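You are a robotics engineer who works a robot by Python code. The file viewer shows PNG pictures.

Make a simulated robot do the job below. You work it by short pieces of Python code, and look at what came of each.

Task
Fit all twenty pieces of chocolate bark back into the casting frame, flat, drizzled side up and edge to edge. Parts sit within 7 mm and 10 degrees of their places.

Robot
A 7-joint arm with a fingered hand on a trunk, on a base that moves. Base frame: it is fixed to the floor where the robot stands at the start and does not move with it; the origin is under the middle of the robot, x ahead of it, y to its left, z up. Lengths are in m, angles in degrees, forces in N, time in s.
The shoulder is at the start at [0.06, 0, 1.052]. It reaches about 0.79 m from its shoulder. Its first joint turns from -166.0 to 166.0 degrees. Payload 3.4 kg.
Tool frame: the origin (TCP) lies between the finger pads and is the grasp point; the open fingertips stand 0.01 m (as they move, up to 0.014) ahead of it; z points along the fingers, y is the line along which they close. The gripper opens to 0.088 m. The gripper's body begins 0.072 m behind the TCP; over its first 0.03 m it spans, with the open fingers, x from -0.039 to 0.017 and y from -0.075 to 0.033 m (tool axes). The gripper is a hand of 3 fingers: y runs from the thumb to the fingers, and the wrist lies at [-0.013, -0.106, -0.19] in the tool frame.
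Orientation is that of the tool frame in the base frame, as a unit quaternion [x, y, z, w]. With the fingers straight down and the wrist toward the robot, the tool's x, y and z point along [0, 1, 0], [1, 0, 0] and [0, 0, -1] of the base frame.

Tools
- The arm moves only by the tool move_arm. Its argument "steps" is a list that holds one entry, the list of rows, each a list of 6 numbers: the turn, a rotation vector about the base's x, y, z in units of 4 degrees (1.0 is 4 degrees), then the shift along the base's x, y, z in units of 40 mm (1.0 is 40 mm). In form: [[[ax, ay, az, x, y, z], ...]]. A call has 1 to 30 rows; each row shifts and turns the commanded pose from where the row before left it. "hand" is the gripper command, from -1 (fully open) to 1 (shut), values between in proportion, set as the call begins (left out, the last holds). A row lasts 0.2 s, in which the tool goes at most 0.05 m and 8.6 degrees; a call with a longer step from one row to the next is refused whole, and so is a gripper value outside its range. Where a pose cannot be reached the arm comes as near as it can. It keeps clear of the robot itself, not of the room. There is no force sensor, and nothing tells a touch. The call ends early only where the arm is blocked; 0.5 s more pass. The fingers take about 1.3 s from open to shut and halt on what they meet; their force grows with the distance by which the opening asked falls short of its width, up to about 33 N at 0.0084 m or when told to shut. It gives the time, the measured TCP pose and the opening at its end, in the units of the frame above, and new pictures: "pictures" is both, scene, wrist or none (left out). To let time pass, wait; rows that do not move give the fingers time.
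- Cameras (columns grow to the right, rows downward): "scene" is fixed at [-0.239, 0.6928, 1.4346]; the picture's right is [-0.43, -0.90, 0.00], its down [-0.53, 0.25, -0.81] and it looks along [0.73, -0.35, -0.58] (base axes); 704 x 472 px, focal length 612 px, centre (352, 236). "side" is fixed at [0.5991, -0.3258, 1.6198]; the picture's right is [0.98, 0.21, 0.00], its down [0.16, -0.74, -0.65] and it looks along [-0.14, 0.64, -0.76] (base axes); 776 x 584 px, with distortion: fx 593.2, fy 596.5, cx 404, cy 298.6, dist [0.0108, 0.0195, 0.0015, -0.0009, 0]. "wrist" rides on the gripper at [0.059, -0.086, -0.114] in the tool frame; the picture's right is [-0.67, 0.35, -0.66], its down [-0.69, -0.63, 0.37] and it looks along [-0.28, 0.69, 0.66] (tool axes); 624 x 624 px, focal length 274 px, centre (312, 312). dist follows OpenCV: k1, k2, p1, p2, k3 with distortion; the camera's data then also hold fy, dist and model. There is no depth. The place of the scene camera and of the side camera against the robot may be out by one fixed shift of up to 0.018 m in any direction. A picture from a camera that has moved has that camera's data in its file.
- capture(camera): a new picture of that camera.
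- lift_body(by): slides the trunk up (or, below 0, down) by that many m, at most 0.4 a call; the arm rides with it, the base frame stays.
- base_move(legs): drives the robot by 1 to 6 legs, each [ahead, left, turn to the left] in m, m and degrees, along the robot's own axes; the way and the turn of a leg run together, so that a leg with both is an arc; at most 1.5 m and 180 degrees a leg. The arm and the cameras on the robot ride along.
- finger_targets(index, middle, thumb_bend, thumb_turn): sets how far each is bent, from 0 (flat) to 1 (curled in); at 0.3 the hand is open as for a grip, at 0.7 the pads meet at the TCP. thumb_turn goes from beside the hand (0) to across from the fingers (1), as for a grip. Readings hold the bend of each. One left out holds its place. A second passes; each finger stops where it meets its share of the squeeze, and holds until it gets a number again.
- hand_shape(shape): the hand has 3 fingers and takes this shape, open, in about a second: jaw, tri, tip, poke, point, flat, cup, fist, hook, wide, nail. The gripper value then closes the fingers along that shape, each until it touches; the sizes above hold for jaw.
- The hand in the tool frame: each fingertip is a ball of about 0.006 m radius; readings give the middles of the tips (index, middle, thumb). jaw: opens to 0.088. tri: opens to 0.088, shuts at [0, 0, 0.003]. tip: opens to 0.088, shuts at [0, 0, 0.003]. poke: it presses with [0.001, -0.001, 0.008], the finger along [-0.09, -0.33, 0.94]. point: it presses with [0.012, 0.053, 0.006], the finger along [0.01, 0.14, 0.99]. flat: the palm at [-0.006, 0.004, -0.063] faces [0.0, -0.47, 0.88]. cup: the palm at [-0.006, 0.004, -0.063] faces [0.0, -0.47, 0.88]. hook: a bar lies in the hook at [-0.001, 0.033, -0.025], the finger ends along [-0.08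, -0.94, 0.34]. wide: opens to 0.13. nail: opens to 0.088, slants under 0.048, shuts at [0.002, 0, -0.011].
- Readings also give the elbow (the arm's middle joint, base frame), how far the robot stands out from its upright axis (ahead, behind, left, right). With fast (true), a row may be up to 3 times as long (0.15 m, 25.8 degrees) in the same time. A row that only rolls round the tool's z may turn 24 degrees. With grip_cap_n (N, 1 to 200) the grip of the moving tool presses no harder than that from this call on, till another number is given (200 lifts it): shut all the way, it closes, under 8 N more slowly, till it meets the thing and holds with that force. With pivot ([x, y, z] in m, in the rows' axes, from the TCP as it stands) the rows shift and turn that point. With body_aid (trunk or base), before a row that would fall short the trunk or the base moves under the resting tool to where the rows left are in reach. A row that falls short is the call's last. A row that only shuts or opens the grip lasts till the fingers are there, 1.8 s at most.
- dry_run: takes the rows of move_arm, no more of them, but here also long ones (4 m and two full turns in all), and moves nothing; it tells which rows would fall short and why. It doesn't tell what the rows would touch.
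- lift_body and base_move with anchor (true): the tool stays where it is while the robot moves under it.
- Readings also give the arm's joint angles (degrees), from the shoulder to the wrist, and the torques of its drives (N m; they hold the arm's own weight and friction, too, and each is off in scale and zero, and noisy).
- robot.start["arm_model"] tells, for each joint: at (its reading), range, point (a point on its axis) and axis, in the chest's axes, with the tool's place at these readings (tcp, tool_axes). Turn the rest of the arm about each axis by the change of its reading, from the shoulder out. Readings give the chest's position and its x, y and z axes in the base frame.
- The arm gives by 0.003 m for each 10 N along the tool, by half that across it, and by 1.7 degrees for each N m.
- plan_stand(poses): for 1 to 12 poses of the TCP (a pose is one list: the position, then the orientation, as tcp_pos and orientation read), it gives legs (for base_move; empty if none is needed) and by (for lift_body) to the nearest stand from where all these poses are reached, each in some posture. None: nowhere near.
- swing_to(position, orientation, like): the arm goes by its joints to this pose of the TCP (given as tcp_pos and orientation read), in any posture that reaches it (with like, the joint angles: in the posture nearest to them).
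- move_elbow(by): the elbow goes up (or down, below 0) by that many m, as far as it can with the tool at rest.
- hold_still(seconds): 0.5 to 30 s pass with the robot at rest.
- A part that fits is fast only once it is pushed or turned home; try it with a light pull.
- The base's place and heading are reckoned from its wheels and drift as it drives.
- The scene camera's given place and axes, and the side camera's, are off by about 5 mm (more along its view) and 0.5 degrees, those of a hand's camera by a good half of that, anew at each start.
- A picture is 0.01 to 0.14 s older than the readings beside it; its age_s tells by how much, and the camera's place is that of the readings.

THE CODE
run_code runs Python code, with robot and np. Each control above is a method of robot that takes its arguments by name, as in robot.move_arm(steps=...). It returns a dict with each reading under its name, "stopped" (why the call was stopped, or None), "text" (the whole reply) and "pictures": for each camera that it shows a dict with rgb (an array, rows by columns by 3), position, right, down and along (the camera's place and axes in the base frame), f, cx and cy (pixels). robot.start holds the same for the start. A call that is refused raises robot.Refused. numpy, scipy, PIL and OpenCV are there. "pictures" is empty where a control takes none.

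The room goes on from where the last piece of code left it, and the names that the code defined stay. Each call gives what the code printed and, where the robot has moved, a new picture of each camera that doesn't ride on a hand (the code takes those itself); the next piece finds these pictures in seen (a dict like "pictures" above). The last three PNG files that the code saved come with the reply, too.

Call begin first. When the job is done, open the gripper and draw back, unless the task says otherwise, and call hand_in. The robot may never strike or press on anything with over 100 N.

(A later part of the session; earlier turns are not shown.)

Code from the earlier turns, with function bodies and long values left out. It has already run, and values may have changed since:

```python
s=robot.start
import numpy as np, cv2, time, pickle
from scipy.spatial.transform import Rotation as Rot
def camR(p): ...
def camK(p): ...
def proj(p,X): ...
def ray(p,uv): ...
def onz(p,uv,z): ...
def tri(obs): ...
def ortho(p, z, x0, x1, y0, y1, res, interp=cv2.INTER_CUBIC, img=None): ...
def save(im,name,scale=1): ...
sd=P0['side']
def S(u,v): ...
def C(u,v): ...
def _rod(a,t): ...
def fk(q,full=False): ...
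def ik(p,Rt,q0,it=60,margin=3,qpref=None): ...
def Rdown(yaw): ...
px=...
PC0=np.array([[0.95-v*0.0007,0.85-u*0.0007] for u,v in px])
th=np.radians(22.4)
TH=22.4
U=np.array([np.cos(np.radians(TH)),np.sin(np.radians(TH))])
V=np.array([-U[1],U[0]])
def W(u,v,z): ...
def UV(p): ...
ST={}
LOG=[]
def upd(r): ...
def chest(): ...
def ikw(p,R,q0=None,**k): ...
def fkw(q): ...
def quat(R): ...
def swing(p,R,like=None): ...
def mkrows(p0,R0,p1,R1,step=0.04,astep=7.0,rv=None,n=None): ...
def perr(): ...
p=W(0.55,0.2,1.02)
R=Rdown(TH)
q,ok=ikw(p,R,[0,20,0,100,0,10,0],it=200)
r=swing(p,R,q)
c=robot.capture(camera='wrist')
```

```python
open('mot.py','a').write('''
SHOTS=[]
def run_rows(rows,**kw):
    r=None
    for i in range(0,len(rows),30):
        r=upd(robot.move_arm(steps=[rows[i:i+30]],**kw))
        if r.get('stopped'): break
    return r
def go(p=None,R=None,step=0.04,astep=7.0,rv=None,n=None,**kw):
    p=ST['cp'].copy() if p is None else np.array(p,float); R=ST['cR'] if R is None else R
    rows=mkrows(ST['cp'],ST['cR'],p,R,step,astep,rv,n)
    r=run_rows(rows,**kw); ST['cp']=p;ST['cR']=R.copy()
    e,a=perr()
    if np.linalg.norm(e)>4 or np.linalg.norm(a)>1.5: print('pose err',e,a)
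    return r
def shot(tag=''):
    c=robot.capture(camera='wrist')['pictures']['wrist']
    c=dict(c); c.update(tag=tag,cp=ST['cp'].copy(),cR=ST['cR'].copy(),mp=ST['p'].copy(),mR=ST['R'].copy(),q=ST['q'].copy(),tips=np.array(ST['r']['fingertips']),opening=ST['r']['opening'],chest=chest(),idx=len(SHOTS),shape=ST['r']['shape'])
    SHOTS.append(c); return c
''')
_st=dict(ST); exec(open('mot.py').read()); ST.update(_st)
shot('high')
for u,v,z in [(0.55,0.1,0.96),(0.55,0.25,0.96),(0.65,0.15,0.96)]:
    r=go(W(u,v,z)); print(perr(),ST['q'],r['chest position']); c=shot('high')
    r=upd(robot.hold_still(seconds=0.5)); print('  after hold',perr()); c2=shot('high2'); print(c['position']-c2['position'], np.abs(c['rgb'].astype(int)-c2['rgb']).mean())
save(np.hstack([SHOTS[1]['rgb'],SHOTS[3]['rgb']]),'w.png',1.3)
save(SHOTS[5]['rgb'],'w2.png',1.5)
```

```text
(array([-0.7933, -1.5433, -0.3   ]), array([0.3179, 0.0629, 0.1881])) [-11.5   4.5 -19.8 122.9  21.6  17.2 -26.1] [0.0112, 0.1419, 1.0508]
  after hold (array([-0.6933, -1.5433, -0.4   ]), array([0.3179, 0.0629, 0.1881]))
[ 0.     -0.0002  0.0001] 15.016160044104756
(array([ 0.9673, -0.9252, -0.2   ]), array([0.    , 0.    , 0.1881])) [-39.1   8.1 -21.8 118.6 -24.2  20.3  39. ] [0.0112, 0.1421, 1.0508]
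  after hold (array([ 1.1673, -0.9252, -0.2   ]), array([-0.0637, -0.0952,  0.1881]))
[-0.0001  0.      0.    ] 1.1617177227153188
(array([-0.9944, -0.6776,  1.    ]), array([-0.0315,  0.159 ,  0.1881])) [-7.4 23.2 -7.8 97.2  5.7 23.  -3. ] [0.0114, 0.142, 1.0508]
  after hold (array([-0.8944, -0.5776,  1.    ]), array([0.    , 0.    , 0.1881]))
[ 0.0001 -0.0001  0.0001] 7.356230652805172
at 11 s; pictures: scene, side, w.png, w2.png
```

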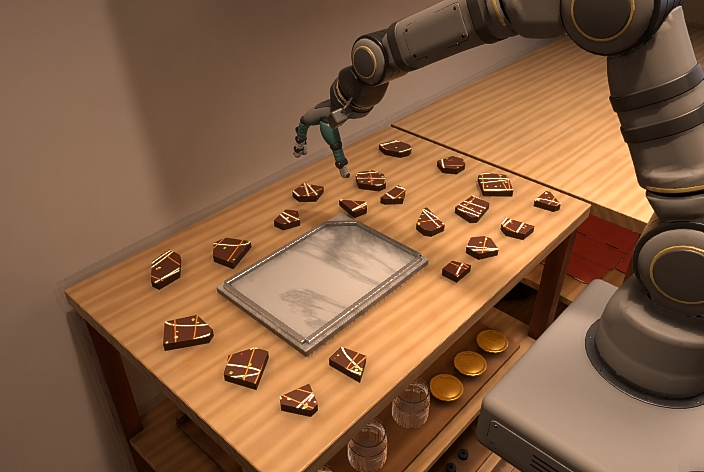

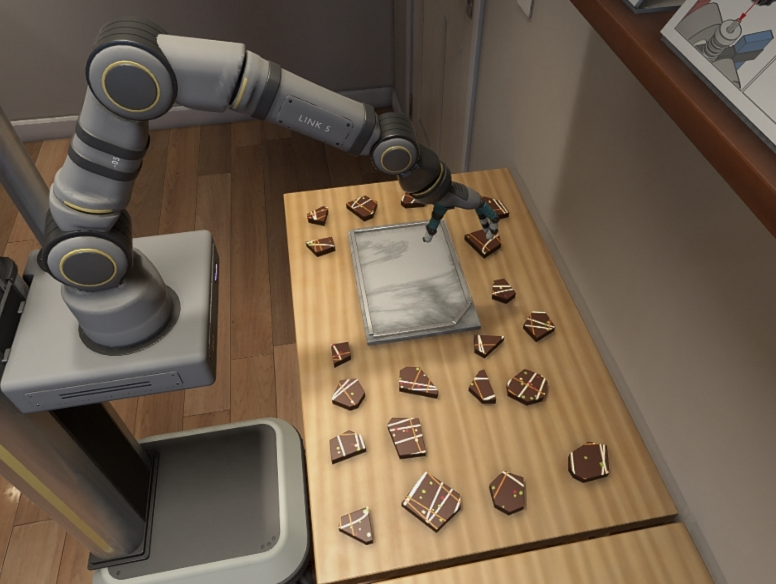

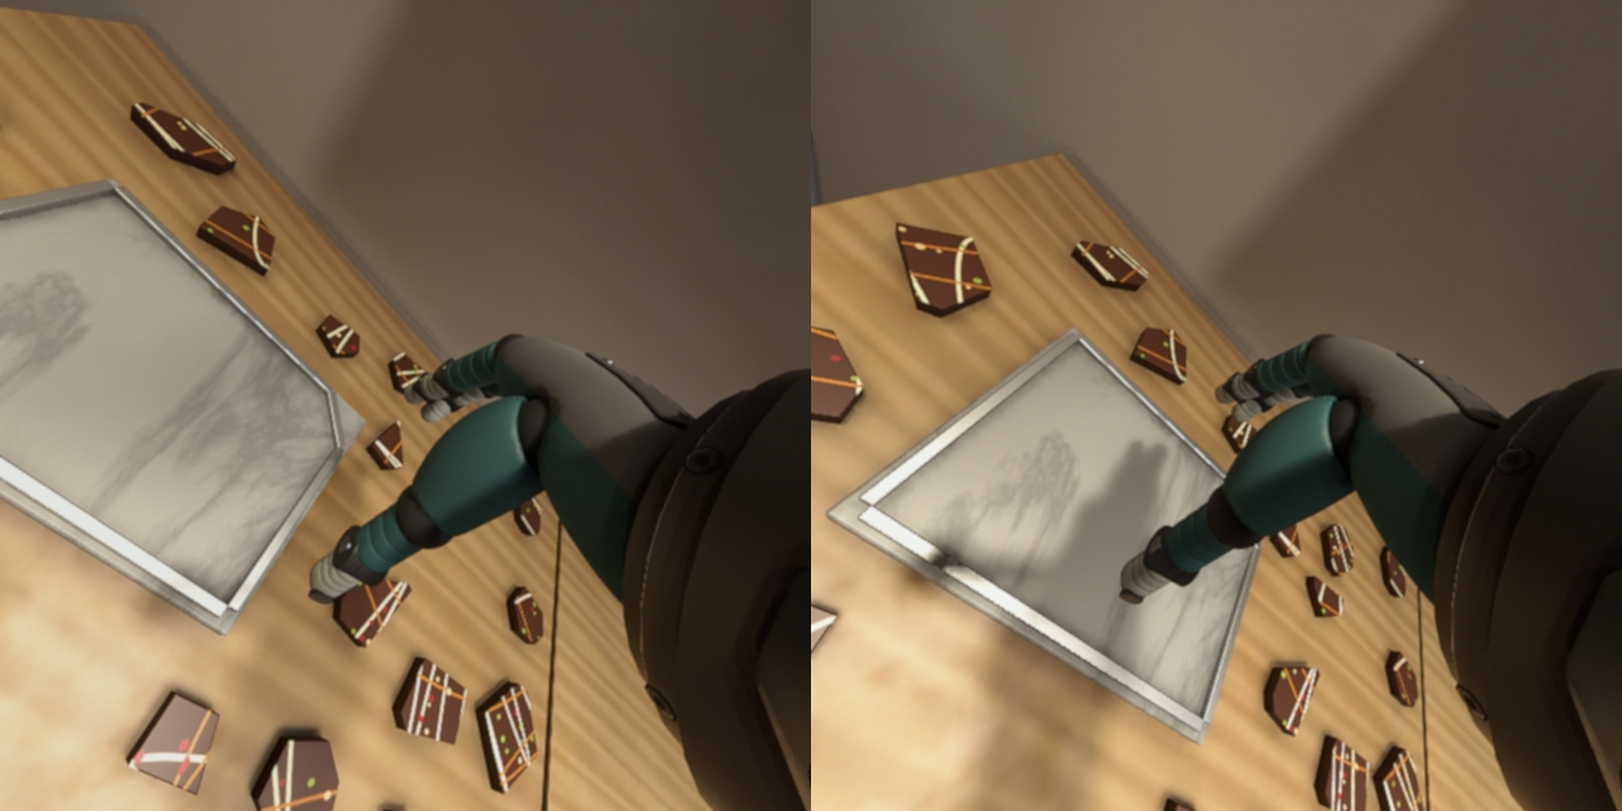

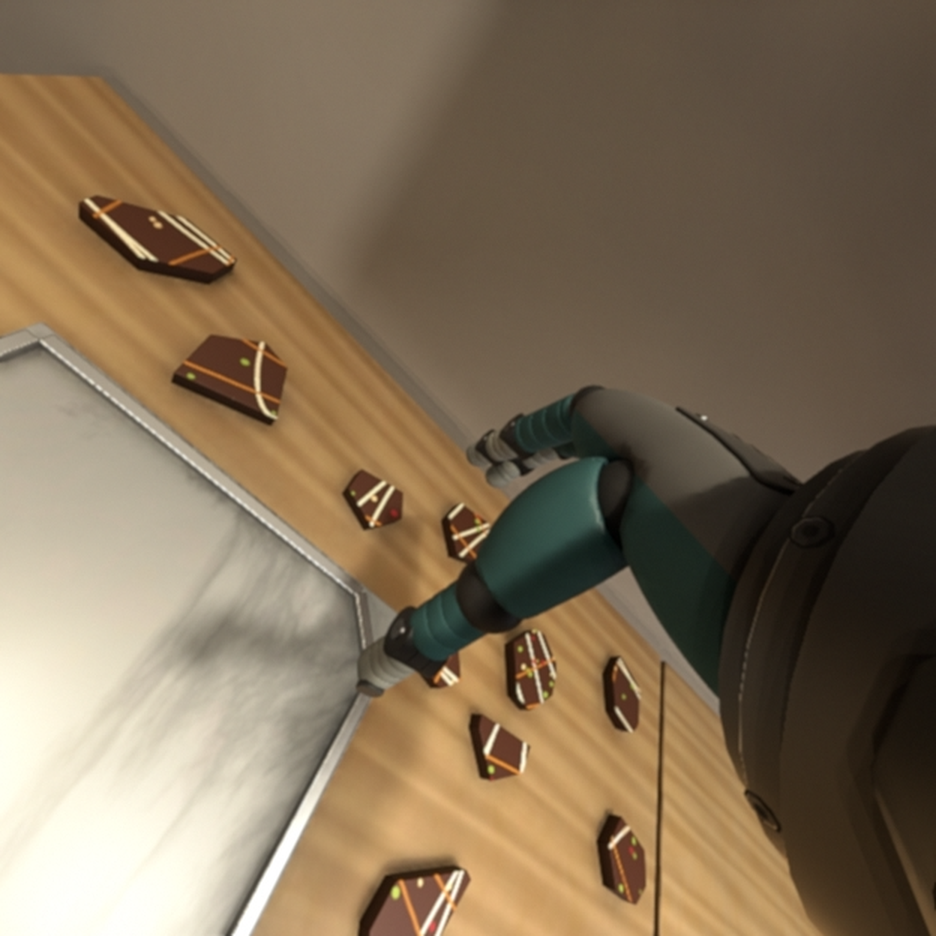

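```python
a=SHOTS[1];b=SHOTS[3];c=SHOTS[5];d=SHOTS[0]
A=lambda u,v:(a,np.array([u,v])/1.3); B=lambda u,v:(b,np.array([u-811.2,v])/1.3); Cc=lambda u,v:(c,np.array([u,v])/1.5); D=lambda u,v:(d,np.array([u,v])/1.5)
for n,o in {'nut6':[A(246,228),Cc(245,362),D(341,390)],'nut6b':[A(210,230),Cc(191,376),D(312,402)],'slab nr':[A(224,632),B(1201,742),D(349,803)],'slab fl':[A(112,180),B(1076,329),Cc(40,323),D(231,372)],'table fl':[A(137,26),B(1062,154),Cc(100,77),D(232,185)],'nut3':[B(978,281),D(119,321)]}.items():
    X,e=tri(o); print(n,X,UV(X),np.round(e,1))
# nominal camera in tool
for s_ in SHOTS[:7]:
    print(s_['mR'].T@(s_['position']-s_['mp']), Rot.from_matrix(s_['mR'].T@camR(s_).T).as_rotvec(degrees=True))
```

```text
nut6 [0.5921 0.549  0.8075] [0.7566 0.2819] [0.4 0.9 0.4]
nut6b [0.5539 0.543  0.8095] [0.719 0.291] [0.5 1.1 0.5]
slab nr [0.423  0.2574 0.8088] [0.4892 0.0768] [1.  1.2 1.8]
slab fl [0.498  0.5826 0.8116] [0.6825 0.3489] [1.6 0.7 2.4 0.3]
table fl [0.6093 0.8019 0.7932] [0.8689 0.5092] [1.7 0.5 1.8 0.7]
nut3 [0.4432 0.6348 0.8105] [0.6516 0.418 ] [0.3 0.3]
[ 0.0589 -0.084  -0.1148] [-41.7672  46.82   130.9015]
[ 0.0597 -0.0837 -0.1121] [-41.6839  46.6429 130.7445]
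[ 0.0599 -0.0837 -0.1121] [-41.7454  46.6027 130.7425]
[ 0.0598 -0.0828 -0.1137] [-41.6031  46.8127 130.825 ]
[ 0.0596 -0.0828 -0.1139] [-41.4807  46.7936 130.9008]
[ 0.0592 -0.0847 -0.1139] [-41.6431  46.8075 130.8621]
[ 0.0592 -0.0845 -0.1141] [-41.6382  46.733  130.9023]
at 11 s; pictures: none, as the robot has not moved
```

```python
for s_ in SHOTS[:7]:
    c_,A_=s_['chest']; x,R=fk(s_['q']); x=c_+A_@x; R=A_@R
    print('cmd',s_['cR'].T@(s_['position']-s_['cp']), Rot.from_matrix(s_['cR'].T@camR(s_).T).as_rotvec(degrees=True),' fk',R.T@(s_['position']-x),Rot.from_matrix(R.T@camR(s_).T).as_rotvec(degrees=True))
s_=s['pictures']['wrist']; R=Rot.from_quat(s['orientation']).as_matrix(); print(R.T@(s_['position']-np.array(s['tcp_pos'])))
print(repr(SHOTS[0]['position']), SHOTS[0]['position'].tolist(), SHOTS[0]['right'].tolist())
```

```text
cmd [ 0.0586 -0.0855 -0.1149] [-41.3436  47.077  130.8897]  fk [ 0.0609 -0.0865 -0.1154] [-41.7209  46.9274 130.7319]
cmd [ 0.0576 -0.0854 -0.112 ] [-41.2611  46.9004 130.7321]  fk [ 0.0605 -0.0855 -0.1137] [-41.6544  46.7665 130.697 ]
cmd [ 0.0578 -0.0853 -0.1119] [-41.3228  46.8602 130.7303]  fk [ 0.0609 -0.0855 -0.1137] [-41.656   46.787  130.6726]
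cmd [ 0.0583 -0.0824 -0.1135] [-41.497  46.848 130.658]  fk [ 0.0609 -0.085  -0.1144] [-41.5498  47.0588 130.6443]
cmd [ 0.0583 -0.0823 -0.1135] [-41.5066  46.8611 130.6665]  fk [ 0.0607 -0.0853 -0.1138] [-41.5515  46.9397 130.6659]
cmd [ 0.0586 -0.0857 -0.1152] [-41.4317  46.667  130.7521]  fk [ 0.0606 -0.0859 -0.1147] [-41.6697  46.8208 130.7343]
cmd [ 0.0587 -0.0858 -0.1151] [-41.5322  46.7684 130.7352]  fk [ 0.0608 -0.086  -0.1152] [-41.6252  46.8464 130.7472]
[ 0.0598 -0.084  -0.1124]
array([0.3309, 0.4161, 1.1349]) [0.3309, 0.4161, 1.1349] [0.5777, -0.4893, 0.6533]
at 11 s; pictures: none, as the robot has not moved
```

```python
PC=PC0+np.array([0.010,0.019])
def viewpose(c,yaw,z=0.85,off=(0.045,0.0)):
    R=Rdown(yaw); p=np.r_[c,z]-R[:,0]*off[0]-R[:,1]*off[1]; return p,R
qhome=np.array([0,25,0,115,0,5,0.])
def reach(p,R,q0=None):
    q,ok=ikw(p,R,qhome if q0 is None else q0,it=150,margin=5); return ok and q[3]>25 and q[3]<138,q
for i,c in enumerate(PC):
    oks=[]
    for dy in range(-120,121,15):
        p,R=viewpose(c,TH+dy); ok,q=reach(p,R)
        if ok and UV(p)[0]<0.75: oks.append(dy)
    print(i+1,UV(c),oks)
```

```text
1 [0.4364 0.4095] [-120, -105, -90, -75, -60, -45, -30, -15, 0, 15, 30, 45, 60, 75, 90, 105, 120]
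2 [0.5258 0.4188] [-105, -90, -75, -60, -45, -30, -15, 0, 15, 30, 45, 60, 75, 90, 105, 120]
3 [0.6433 0.434 ] [-60, -45, -30, -15, 0, 15, 30, 45, 60]
4 [0.7846 0.3727] []
5 [0.4357 0.3197] [-120, -105, -90, -75, -60, -45, -30, 45, 60, 75, 90, 105, 120]
6 [0.7425 0.2742] [-60, -45, -30, -15, 0]
7 [0.7456 0.1495] [-75, -60, -45, -30, -15, 0]
8 [0.7837 0.0619] [-60]
9 [0.6847 0.0384] [-120, -105, -90, -75, -60, -45, -30, -15, 0, 15, 30, 45]
10 [0.4439 0.0642] [-120, -105, 15, 30, 45, 60, 75, 90, 105, 120]
11 [ 0.4496 -0.0139] [-120, -105, 0, 15, 30, 45, 60, 75, 90, 105, 120]
12 [ 0.5562 -0.0124] [-120, -105, -90, -75, -60, -45, -30, -15, 0, 15, 30, 45, 60, 75, 90, 105, 120]
13 [ 0.6567 -0.0387] [-120, -105, -90, -75, -60, -45, -30, -15, 0, 15, 30, 45]
14 [ 0.726  -0.0506] [-90, -75, -60, -45, -30, -15, 0]
15 [ 0.4357 -0.1028] [-120, -105, -90, -45, -30, -15, 0, 15, 30, 45, 60, 75, 90, 105, 120]
16 [ 0.5249 -0.1032] [-120, -105, -90, -75, -60, -45, -30, -15, 0, 15, 30, 45, 60, 75, 90]
17 [ 0.7739 -0.1861] []
18 [ 0.5419 -0.2033] [-120, -105, -90, -75, -60, -45, -30, -15, 0, 15, 30]
19 [ 0.6475 -0.2098] [-120, -105, -90, -75, -60, -45, -30, -15, 0]
20 [ 0.4378 -0.2172] [-120, -105, -90, -75, -60, -45, -30, -15, 0, 15, 30, 45, 60, 75]
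at 11 s; pictures: none, as the robot has not moved
```

```python
ST['yaw']=TH
def goy(p,yaw,check=True,step=0.04,astep=7.0,**kw):
    rv=np.array([0,0,yaw-ST['yaw']]); R=Rdown(yaw)
    assert np.allclose(Rot.from_rotvec(rv,degrees=True).as_matrix()@ST['cR'],R,atol=1e-6)
    if check:
        rows=mkrows(ST['cp'],ST['cR'],p,R,step,astep,rv)
        if len(rows)>30: rows=mkrows(ST['cp'],ST['cR'],p,R,rv=rv,n=30)
        d=robot.dry_run(steps=[rows]); ST['dry']=d
        if check=='only': return d
    r=go(p,R,step,astep,rv=rv,**kw); ST['yaw']=yaw; return r
p,R=viewpose(PC[1],TH-45)
print(goy(p,TH-45,'only'))
p,R=viewpose(PC[3],TH-45)
print(goy(p,TH-45,'only'))
```

```text
{'stopped': None, 'text': 'every row is in reach\nfingertips at the last pose, as now bent (base frame): [[0.356, 0.532, 0.848], [0.352, 0.519, 0.847], [0.263, 0.566, 0.849]]', 'every row is in reach': '', 'fingertips at the last pose, as now bent (base frame)': [[0.356, 0.532, 0.848], [0.352, 0.519, 0.847], [0.263, 0.566, 0.849]], 'pictures': {}}
{'stopped': None, 'text': 'would fall short: row 7 (row 7: the arm is stretched; short by 0.036 m and 6.0 degrees; no clear posture reaches the last pose from here; it does with the base 0.1 m ahead and 0.0 to the left; it does with the tool turned by [28.0, -12.0, 0.0] degrees about the base axes; with body_aid the robot looks for a place from which the rows are in reach)\nfingertips at the last pose, as now bent (base frame): [[0.613, 0.588, 0.848], [0.609, 0.575, 0.847], [0.52, 0.621, 0.849]]', 'would fall short': 'row 7 (row 7: the arm is stretched; short by 0.036 m and 6.0 degrees; no clear posture reaches the last pose from here; it does with the base 0.1 m ahead and 0.0 to the left; it does with the tool turned by [28.0, -12.0, 0.0] degrees about the base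 axes; with body_aid the robot looks for a place from which the rows are in reach)', 'fingertips at the last pose, as now bent (base frame)': [[0.613, 0.588, 0.848], [0.609, 0.575, 0.847], [0.52, 0.621, 0.849]], 'pictures': {}}
at 11 s; pictures: scene, side
```

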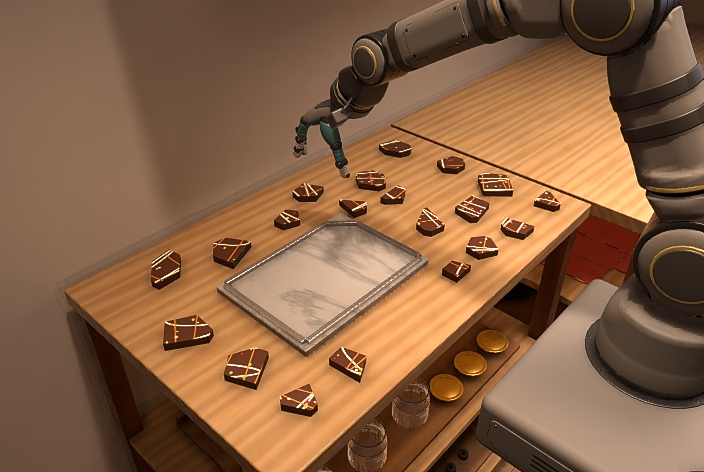

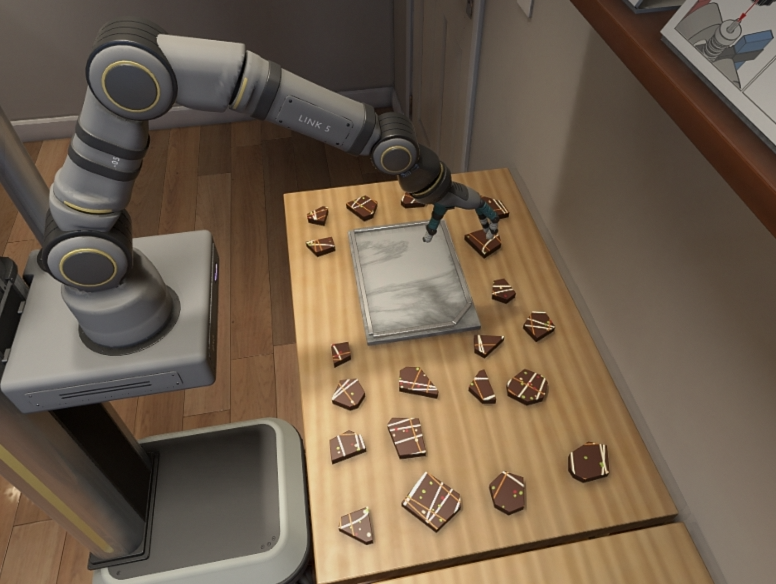

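```python
def goy(p,yaw,check=True,step=0.04,astep=7.0,**kw):
    p=np.array(p,float)
    rv=np.array([0,0,yaw-ST['yaw']],float); R=Rdown(yaw)
    assert np.allclose(Rot.from_rotvec(rv,degrees=True).as_matrix()@ST['cR'],R,atol=1e-6)
    if check:
        rows=mkrows(ST['cp'],ST['cR'],p,R,step,astep,rv)
        if len(rows)>30: rows=mkrows(ST['cp'],ST['cR'],p,R,rv=rv,n=30)
        d=robot.dry_run(steps=[rows]); ST['dry']=d
        ok='every row is in reach' in d['text']
        if check=='only': return ok
        if not ok: print('NOT REACHABLE',d['text'][:200]); return None
    r=go(p,R,step,astep,rv=rv,**kw); ST['yaw']=yaw; return r
def view(i,dy,z=0.85,off=(0.045,0.0)):
    p,R=viewpose(PC[i-1],TH+dy,z,off)
    r=goy(p,TH+dy)
    if r is None: return None
    if r.get('stopped'): raise RuntimeError('stopped')
    upd(robot.hold_still(seconds=0.5))
    c=shot('p%d'%i); print(i,dy,ST['q'],'elbow',r['elbow'][2],'trunk',r['trunk travel left (down, up)'],perr()[0]); return c
cs=[view(2,-45,0.87),view(2,-45),view(1,-45),view(3,-45)]
save(np.vstack([np.hstack([c['rgb'] for c in cs[:2]]),np.hstack([c['rgb'] for c in cs[2:]])]),'w.png',1.2)
```

```text
2 -45 [-81.9  45.  -44.1  96.1  -9.6  50.2  98.5] elbow 1.2198 trunk [-0.525, 0.065] [1.6933 1.1445 0.2   ]
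2 -45 [-81.4  47.6 -43.   96.4  -8.8  47.9  99.8] elbow 1.2115 trunk [-0.525, 0.065] [ 0.1933  0.1445 -0.4   ]
1 -45 [-98.8  39.  -46.8 113.4 -11.8  46.9 111.1] elbow 1.2405 trunk [-0.525, 0.065] [-4.5067  2.7445 -1.9   ]
3 -45 [-59.4  63.4 -37.2  61.6  -4.8  58.1  89. ] elbow 1.1421 trunk [-0.525, 0.065] [-0.4067  0.0445  1.    ]
at 19 s; pictures: scene, side, w.png
```

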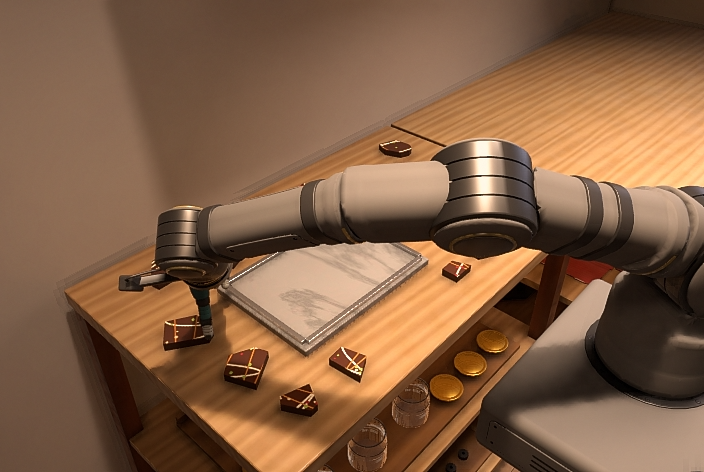

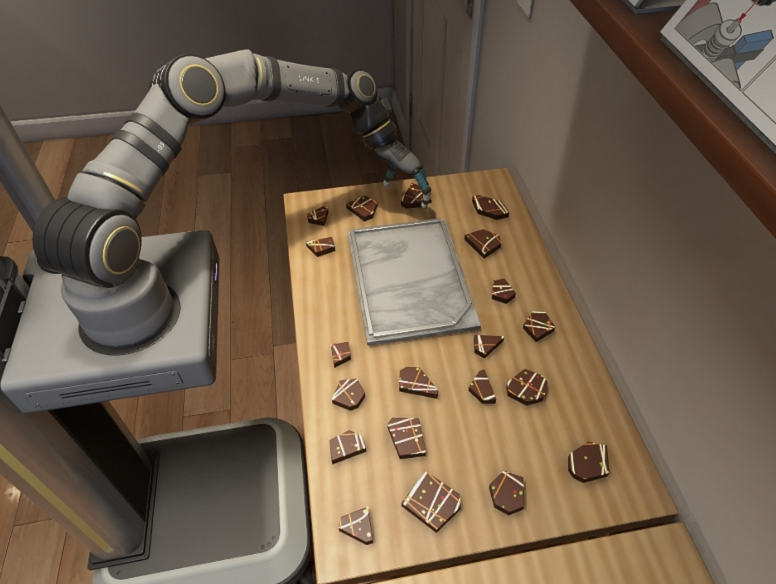

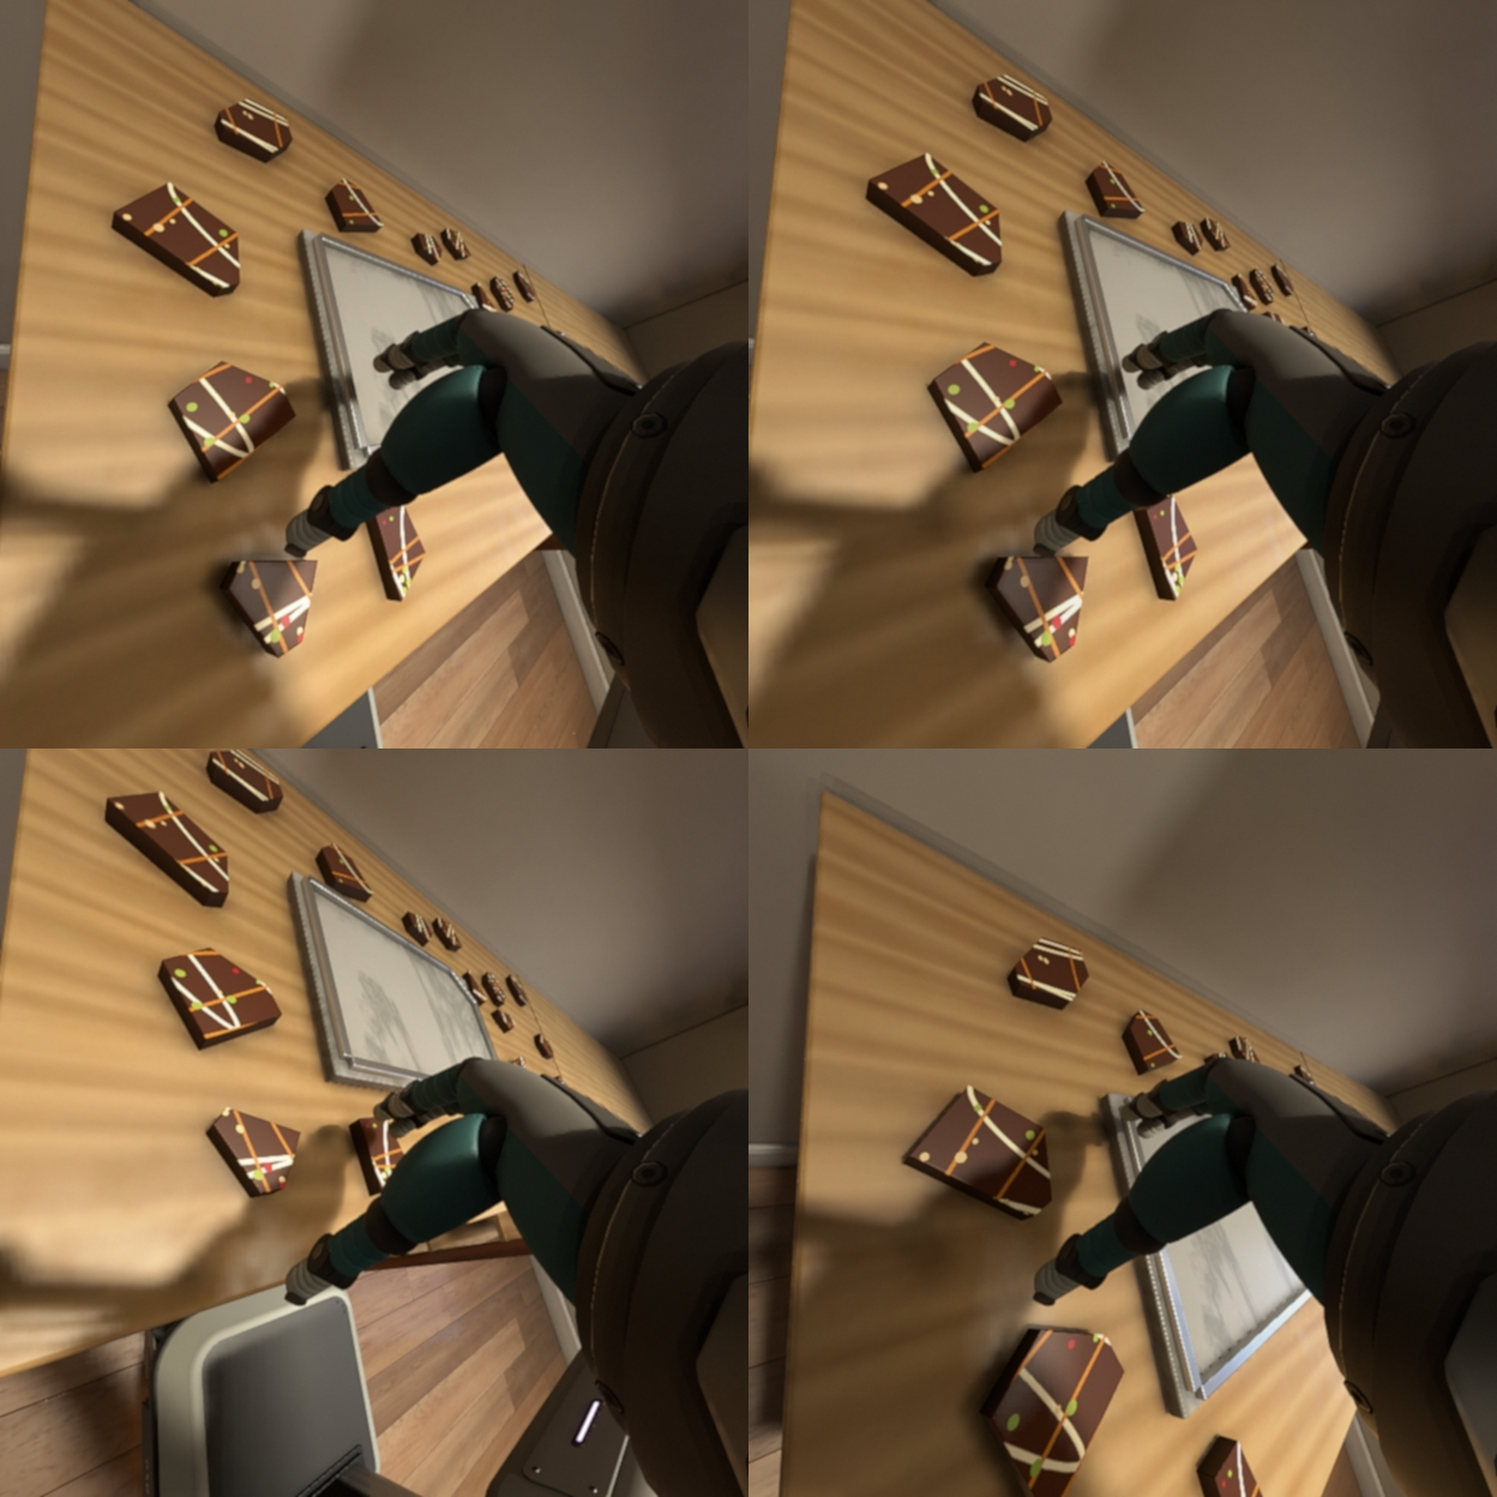

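```python
for l in LOG[-8:]: print(l['time_s'],l['tcp_pos'],l['orientation'],l['joint angles'],l['chest position'])
for s_ in SHOTS[7:]:
    c_,A_=s_['chest']; x,R=fk(s_['q']); x=c_+A_@x; R=A_@R
    print(s_['cp'],'cmd',s_['cR'].T@(s_['position']-s_['cp']), Rot.from_matrix(s_['cR'].T@camR(s_).T).as_rotvec(degrees=True),' fk',R.T@(s_['position']-x),'meas',s_['mR'].T@(s_['position']-s_['mp']))
```

```text
13.5 [0.3108, 0.5468, 0.8697] [0.832, 0.555, -0.001, 0.0] [-81.9, 45.0, -44.2, 96.2, -9.6, 50.1, 98.7] [0.0109, 0.1425, 1.0508]
14.0 [0.3109, 0.5472, 0.8702] [0.831, 0.556, -0.001, 0.0] [-81.9, 45.0, -44.1, 96.1, -9.6, 50.2, 98.5] [0.0102, 0.1425, 1.051]
14.8 [0.3096, 0.5461, 0.8494] [0.831, 0.556, -0.001, 0.0] [-81.3, 47.6, -43.0, 96.4, -8.8, 47.9, 99.8] [0.0102, 0.1425, 1.051]
15.3 [0.3094, 0.5462, 0.8496] [0.831, 0.556, -0.001, 0.0] [-81.4, 47.6, -43.0, 96.4, -8.8, 47.9, 99.8] [0.0102, 0.1425, 1.051]
16.5 [0.2281, 0.5058, 0.8485] [0.831, 0.556, 0.0, 0.0] [-98.8, 38.9, -46.9, 113.5, -11.9, 46.8, 111.1] [0.0101, 0.1424, 1.051]
17.0 [0.2256, 0.5061, 0.8481] [0.831, 0.556, -0.001, 0.0] [-98.8, 39.0, -46.8, 113.4, -11.8, 46.9, 111.1] [0.01, 0.1424, 1.051]
18.8 [0.4118, 0.6047, 0.851] [0.832, 0.555, -0.003, 0.0] [-59.2, 63.5, -37.1, 61.3, -4.8, 58.4, 88.9] [0.0104, 0.1426, 1.051]
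19.3 [0.4117, 0.6049, 0.851] [0.832, 0.555, 0.0, 0.0] [-59.4, 63.4, -37.2, 61.6, -4.8, 58.1, 89.0] [0.0105, 0.1426, 1.051]
[0.3092 0.5461 0.87  ] cmd [ 0.0608 -0.0839 -0.1139] [-41.3181  46.7854 130.7659]  fk [ 0.0596 -0.0861 -0.1139] meas [ 0.0591 -0.085  -0.1137]
[0.3092 0.5461 0.85  ] cmd [ 0.0598 -0.0845 -0.1147] [-41.4277  46.7773 130.6976]  fk [ 0.0598 -0.0855 -0.1156] meas [ 0.0596 -0.0845 -0.1151]
[0.2301 0.5034 0.85  ] cmd [ 0.0609 -0.0888 -0.1136] [-41.4355  46.8137 130.6851]  fk [ 0.0609 -0.0866 -0.1147] meas [ 0.0601 -0.0836 -0.1155]
[0.4121 0.6049 0.85  ] cmd [ 0.0581 -0.0857 -0.1151] [-41.544   46.793  130.7085]  fk [ 0.0598 -0.0863 -0.1153] meas [ 0.0582 -0.0853 -0.1141]
at 19 s; pictures: none, as the robot has not moved
```

```python
n0=len(SHOTS)
view(4,-10,off=(0.05,0.07)); view(6,-40); view(7,-45); view(8,-45,off=(0.06,0.03)); view(9,-45); view(14,-45); view(13,-45)
view(17,-45,off=(0.05,0.08)); view(19,-45); view(18,-45); view(16,-45); view(12,-45); view(20,-60); view(15,-45)
cs=SHOTS[n0:]
def sheet(ims,cols,name,scale=1):
    ims=list(ims); 
    while len(ims)%cols: ims.append(np.zeros_like(ims[0]))
    save(np.vstack([np.hstack(ims[i:i+cols]) for i in range(0,len(ims),cols)]),name,scale)
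sheet([c['rgb'] for c in cs],4,'w.png',0.7)
```

```text
4 -10 [-36.1  58.8 -22.1  63.6  -7.5  29.9  45.1] elbow 1.1594 trunk [-0.525, 0.065] [ 2.2303 -0.6349 -0.8   ]
6 -40 [-36.3  62.8 -34.   61.2  -4.4  42.8  67.2] elbow 1.1444 trunk [-0.525, 0.065] [ 0.3066 -0.5064 -0.8   ]
7 -45 [-26.4  58.1 -34.1  70.2  -3.7  35.   60.3] elbow 1.1689 trunk [-0.525, 0.065] [-1.4067  0.5445  1.3   ]
8 -45 [-15.3  58.1 -30.7  68.4  -2.6  31.4  51.2] elbow 1.1665 trunk [-0.525, 0.065] [ 0.754  -1.9362  0.2   ]
9 -45 [-18.   46.5 -33.4  91.7  -4.7  19.   49. ] elbow 1.213 trunk [-0.525, 0.065] [-0.9067  1.4445 -0.6   ]
14 -45 [  2.3  54.5 -23.4  71.5  -2.3  24.5  36.3] elbow 1.1775 trunk [-0.525, 0.065] [-2.5067 -0.3555  2.5   ]
13 -45 [ -3.5  42.  -27.5  95.6  -4.3  13.6  36.9] elbow 1.2218 trunk [-0.525, 0.065] [-2.2067 -0.4555  2.    ]
pose err [1.5716 5.4169 0.7   ] [ 0.0954  0.0636 -0.0835]
17 -45 [ 16.6  58.7 -16.1  61.4  -1.5  26.5  25.7] elbow 1.1606 trunk [-0.525, 0.065] [1.7716 5.3169 0.3   ]
pose err [-2.4067  4.3445  2.9   ] [ 0.1589 -0.0318  0.0119]
19 -45 [31.7 52.3 -8.  71.5 -0.2 20.  11.1] elbow 1.1831 trunk [-0.525, 0.065] [-2.5067  3.9445  3.    ]
18 -45 [44.5 36.3 -0.4 99.6 -0.4  7.1  1.1] elbow 1.2426 trunk [-0.525, 0.065] [0.2933 0.8445 2.5   ]
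pose err [-3.4067 -2.1555  3.3   ] [ 0.1272 -0.1908 -0.0835]
16 -45 [ 18.8  24.6 -17.9 121.2   3.3  -1.1   9.3] elbow 1.2743 trunk [-0.525, 0.065] [-3.4067 -2.1555  3.2   ]
12 -45 [-20.3  29.2 -42.5 123.6  14.3   1.5  18.5] elbow 1.268 trunk [-0.525, 0.065] [-1.2067 -0.8555  1.3   ]
20 -60 [ 41.   25.6 -13.1 119.2  -0.2  -0.7   9.5] elbow 1.2721 trunk [-0.525, 0.065] [0.7565 2.253  1.1   ]
15 -45 [ 38.9  13.7  -6.2 137.8  -4.7  -8.7   5.8] elbow 1.2985 trunk [-0.525, 0.065] [-2.1067  1.4445  1.9   ]
at 44 s; pictures: scene, side, w.png
```

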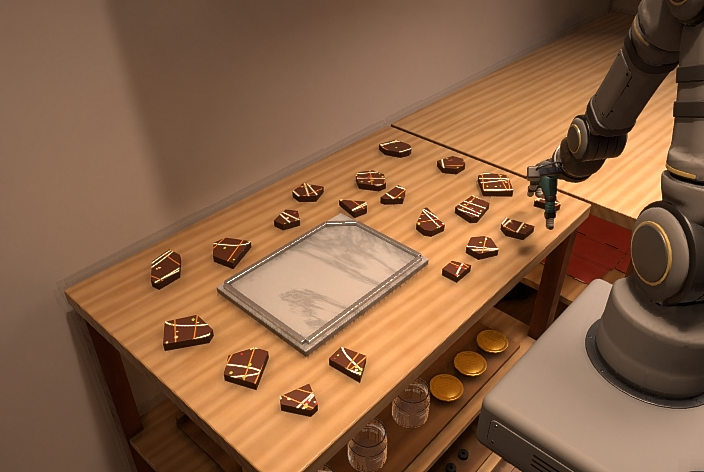

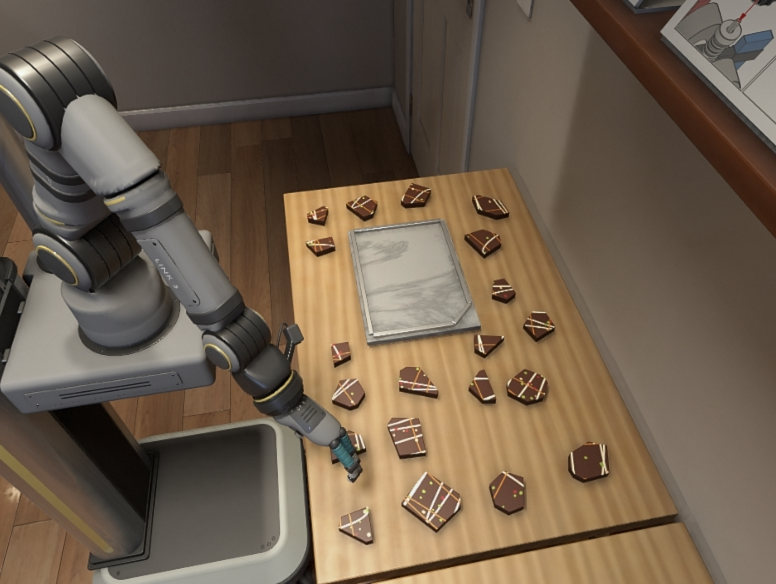

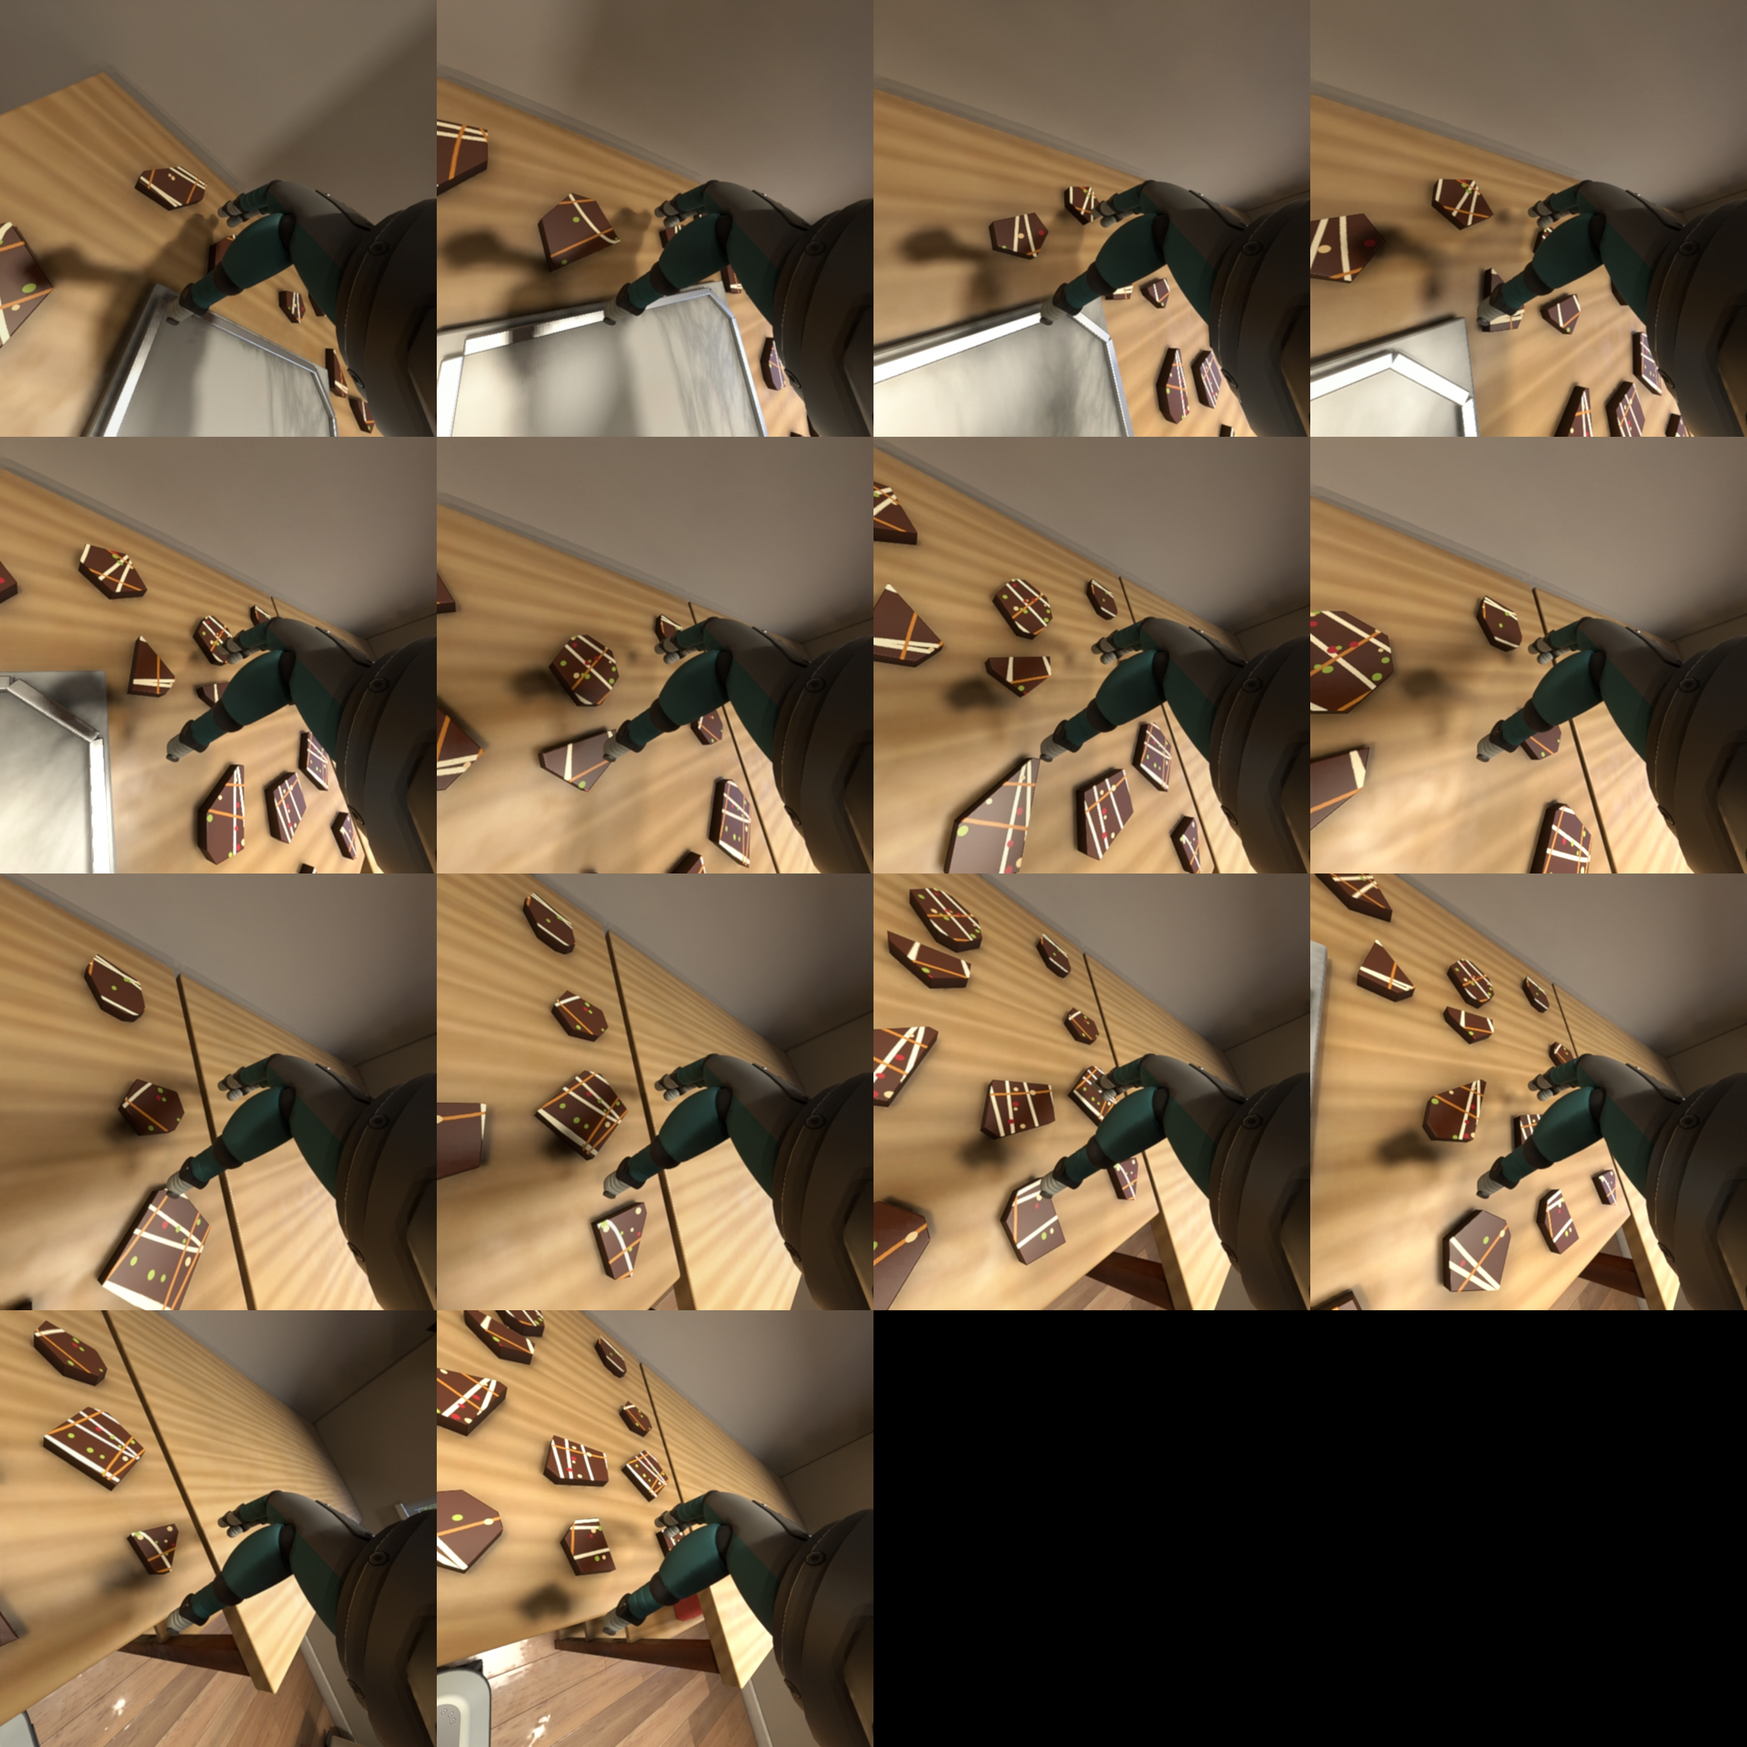

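```python
CAMT=np.array([0.059,-0.086,-0.114])
def srcs(s_):
    c_,A_=s_['chest']; x,R=fk(s_['q']); x=c_+A_@x; R=A_@R
    xc=s_['position']-s_['cR']@CAMT
    return (x-s_['cp'])*1000,(xc-s_['cp'])*1000,(s_['mp']-s_['cp'])*1000
for s_ in SHOTS:
    a,b,c=srcs(s_); print(s_['tag'],'fk',a.round(1),'cam',b.round(1),'meas',c.round(1),s_['chest'][0])
```

```text
high fk [ 1.5 -1.1 -0.8] cam [ 0.6 -0.2  0.9] meas [-1.3  0.1 -0.1] [0.0112 0.142  1.0508]
high fk [ 1.  -1.8 -2. ] cam [ 1.1 -1.  -2. ] meas [-0.8 -1.5 -0.3] [0.0112 0.1419 1.0508]
high2 fk [ 1.1 -2.2 -2.1] cam [ 1.1 -0.8 -2.1] meas [-0.7 -1.5 -0.4] [0.0113 0.1418 1.0508]
high fk [ 3.1 -1.6 -1.1] cam [ 3.6  0.7 -0.5] meas [ 1.  -0.9 -0.2] [0.0112 0.1421 1.0508]
high2 fk [ 3.6 -1.2 -0.4] cam [ 3.7  0.7 -0.5] meas [ 1.2 -0.9 -0.2] [0.0112 0.1421 1.0508]
high fk [ 0.6 -1.6  0.1] cam [ 0.4 -0.3  1.2] meas [-1.  -0.7  1. ] [0.0114 0.142  1.0508]
high2 fk [ 0.9 -1.8 -0.3] cam [ 0.3 -0.2  1.1] meas [-0.9 -0.6  1. ] [0.0115 0.142  1.0508]
p2 fk [ 2.5  0.5 -0.2] cam [ 2.6  0.8 -0.1] meas [1.7 1.1 0.2] [0.0102 0.1425 1.051 ]
p2 fk [ 0.8 -0.1 -1.1] cam [1.7 0.1 0.7] meas [ 0.2  0.1 -0.4] [0.0102 0.1425 1.051 ]
p1 fk [-2.2  1.  -1.4] cam [-1.9  2.8 -0.4] meas [-4.5  2.7 -1.9] [0.01   0.1424 1.051 ]
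p3 fk [-0.2 -1.6 -0.4] cam [-0.1 -1.   1.1] meas [-0.4  0.   1. ] [0.0105 0.1426 1.051 ]
p4 fk [ 2.5 -0.5 -1.5] cam [ 2.6 -1.1 -1.5] meas [ 2.2 -0.6 -0.8] [0.0113 0.1432 1.0518]
p6 fk [ 1.4 -1.4 -1. ] cam [ 1.1 -2.1 -1.2] meas [ 0.3 -0.5 -0.8] [0.0113 0.1432 1.0518]
p7 fk [ 0.4 -0.4  0.5] cam [0.4 0.4 0.7] meas [-1.4  0.5  1.3] [0.0115 0.143  1.0518]
p8 fk [ 1.3 -0.7 -0.3] cam [ 1.4 -1.3  1.2] meas [ 0.8 -1.9  0.2] [0.0115 0.1429 1.0518]
p9 fk [ 1.4  2.2 -1.2] cam [ 1.5  2.2 -0.6] meas [-0.9  1.4 -0.6] [0.0114 0.1428 1.0518]
p14 fk [-0.1 -1.4  1.4] cam [-1.3  1.4  2.3] meas [-2.5 -0.4  2.5] [0.0121 0.1413 1.0519]
p13 fk [ 1.  -2.4  2.2] cam [ 0.4 -0.7  2.4] meas [-2.2 -0.5  2. ] [0.012  0.1413 1.0519]
p17 fk [4.1 2.8 1.1] cam [4.  4.5 1.7] meas [1.8 5.3 0.3] [0.0122 0.1411 1.0519]
p19 fk [-0.9  1.4  1.6] cam [-1.6  1.9  3.1] meas [-2.5  3.9  3. ] [0.0121 0.1409 1.0519]
p18 fk [ 1.4 -1.4  2. ] cam [1.5 1.2 3. ] meas [0.3 0.8 2.5] [0.0119 0.1408 1.0519]
p16 fk [-1.7 -3.1  3.2] cam [-2.9 -2.7  3.1] meas [-3.4 -2.2  3.2] [0.0118 0.141  1.0519]
p12 fk [ 1.9 -2.1  2. ] cam [ 0.5 -1.2  2.6] meas [-1.2 -0.9  1.3] [0.0117 0.1413 1.0519]
p20 fk [1.  2.6 1. ] cam [1.3 4.1 2.7] meas [0.8 2.3 1.1] [0.0107 0.1417 1.0518]
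p15 fk [-1.5  1.3  0.9] cam [-0.2  2.9  0.9] meas [-2.1  1.4  1.9] [0.0106 0.1419 1.0518]
at 44 s; pictures: none, as the robot has not moved
```

```python
n0=len(SHOTS)
view(20,15); view(18,20); view(19,0); view(17,-20,off=(0.03,0.07)); view(14,0); view(13,30); view(16,45); view(15,60); view(11,60); view(10,60); view(12,60); view(9,40); view(8,0,off=(0.04,0.04)); view(7,10); view(6,15); view(4,20,off=(0.02,0.07)); view(3,50); view(2,60); view(1,60); view(5,75); view(5,-60)
cs=SHOTS[n0:]
sheet([c['rgb'] for c in cs],5,'w.png',0.55)
```

```text
20 15 [105.1  79.9  77.6  80.2 -48.   54.2 -54.3] elbow 1.0901 trunk [-0.525, 0.065] [-0.5319  1.4487  1.6   ]
pose err [-4.0436  3.1305  1.1   ] [0.256  0.0124 0.059 ]
18 20 [ 81.8  82.6  76.5  57.3 -45.9  59.  -56.3] elbow 1.0738 trunk [-0.525, 0.065] [-4.2436  3.6305  1.3   ]
19 0 [ 57.5  85.5  69.6  27.  -46.6  54.6 -40.3] elbow 1.0568 trunk [-0.52, 0.07] [-3.1482  0.7046 -1.4   ]
17 -20 [ 53.   75.1  54.8  47.2 -59.6  39.6   8.2] elbow 1.0944 trunk [-0.52, 0.07] [-1.7177  2.005   1.3   ]
14 0 [ 48.9  77.4  61.1  48.8 -55.2  41.1  -9.3] elbow 1.0874 trunk [-0.525, 0.065] [-0.3482 -0.8954 -2.3   ]
13 30 [ 58.3  81.6  73.5  54.2 -47.2  53.6 -46.8] elbow 1.0725 trunk [-0.525, 0.065] [-1.153  -0.3435  0.7   ]
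16 45 [ 81.5  80.4  77.   71.5 -42.2  63.2 -67.6] elbow 1.0834 trunk [-0.525, 0.065] [0.7555 0.7933 0.8   ]
15 60 [ 95.2  78.9  78.3  86.4 -40.6  70.  -80.9] elbow 1.0902 trunk [-0.525, 0.065] [-2.7047  1.7515 -1.9   ]
pose err [-2.3047  3.7515  0.    ] [ 0.2362  0.0991 -0.3101]
11 60 [ 94.   74.   78.1 102.4 -40.6  57.5 -69.4] elbow 1.1112 trunk [-0.525, 0.065] [-2.2047  3.9515 -0.2   ]
pose err [-3.2047  1.9515  2.4   ] [-0.1067  0.1219  0.0328]
10 60 [ 92.2  68.4  78.5 115.5 -41.3  46.6 -59.4] elbow 1.1355 trunk [-0.525, 0.065] [-2.8047  1.5515  2.5   ]
12 60 [ 69.2  78.3  74.3  72.6 -38.2  63.3 -71.7] elbow 1.088 trunk [-0.525, 0.065] [-0.6047  2.2515 -0.7   ]
9 40 [ 45.1  80.3  67.4  47.2 -37.9  54.7 -53.4] elbow 1.0783 trunk [-0.525, 0.065] [-2.0792  1.3483 -0.8   ]
8 0 [ 34.   63.9  40.2  61.3 -44.   30.1   7.7] elbow 1.1381 trunk [-0.525, 0.065] [ 0.039   0.6247 -1.    ]
7 10 [ 27.1  65.4  42.3  59.9 -43.6  31.2   3.4] elbow 1.1325 trunk [-0.525, 0.065] [-0.2122  2.9948 -1.2   ]
6 15 [ 11.8  64.   37.1  58.8 -44.8  30.5  13.5] elbow 1.1345 trunk [-0.525, 0.065] [-3.4319  1.8487  0.8   ]
4 20 [  0.7  61.9  33.3  60.6 -46.   29.8  21.1] elbow 1.1427 trunk [-0.525, 0.065] [-0.9942  0.6703  0.2   ]
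3 50 [  4.3  69.   52.   59.7 -42.   35.3 -13.7] elbow 1.1193 trunk [-0.525, 0.065] [-1.6936  1.8066  1.3   ]
pose err [-3.7047  4.4515 -0.8   ] [ 0.1067 -0.1219  0.0328]
2 60 [ 16.8  53.3  54.2  95.9 -41.9  21.4 -11.3] elbow 1.1894 trunk [-0.525, 0.065] [-3.8047  4.4515 -0.9   ]
pose err [-3.3047 -1.9485 -1.3   ] [-0.0076 -0.1143  0.0328]
1 60 [ 17.6  36.1  50.  120.4 -39.7   5.7  -2.2] elbow 1.2491 trunk [-0.525, 0.065] [-3.4047 -2.0485 -1.3   ]
5 75 [ 49.6  56.4  71.9 120.7 -44.   25.1 -32.9] elbow 1.188 trunk [-0.525, 0.065] [-2.4252 -0.0958  2.6   ]
5 -60 [-66.7  22.8 -17.2 124.7 144.1 -53.3 -42.9] elbow 1.2768 trunk [-0.525, 0.065] [-1.2435 -0.547  -0.6   ]
at 87 s; pictures: scene, side, w.png
```

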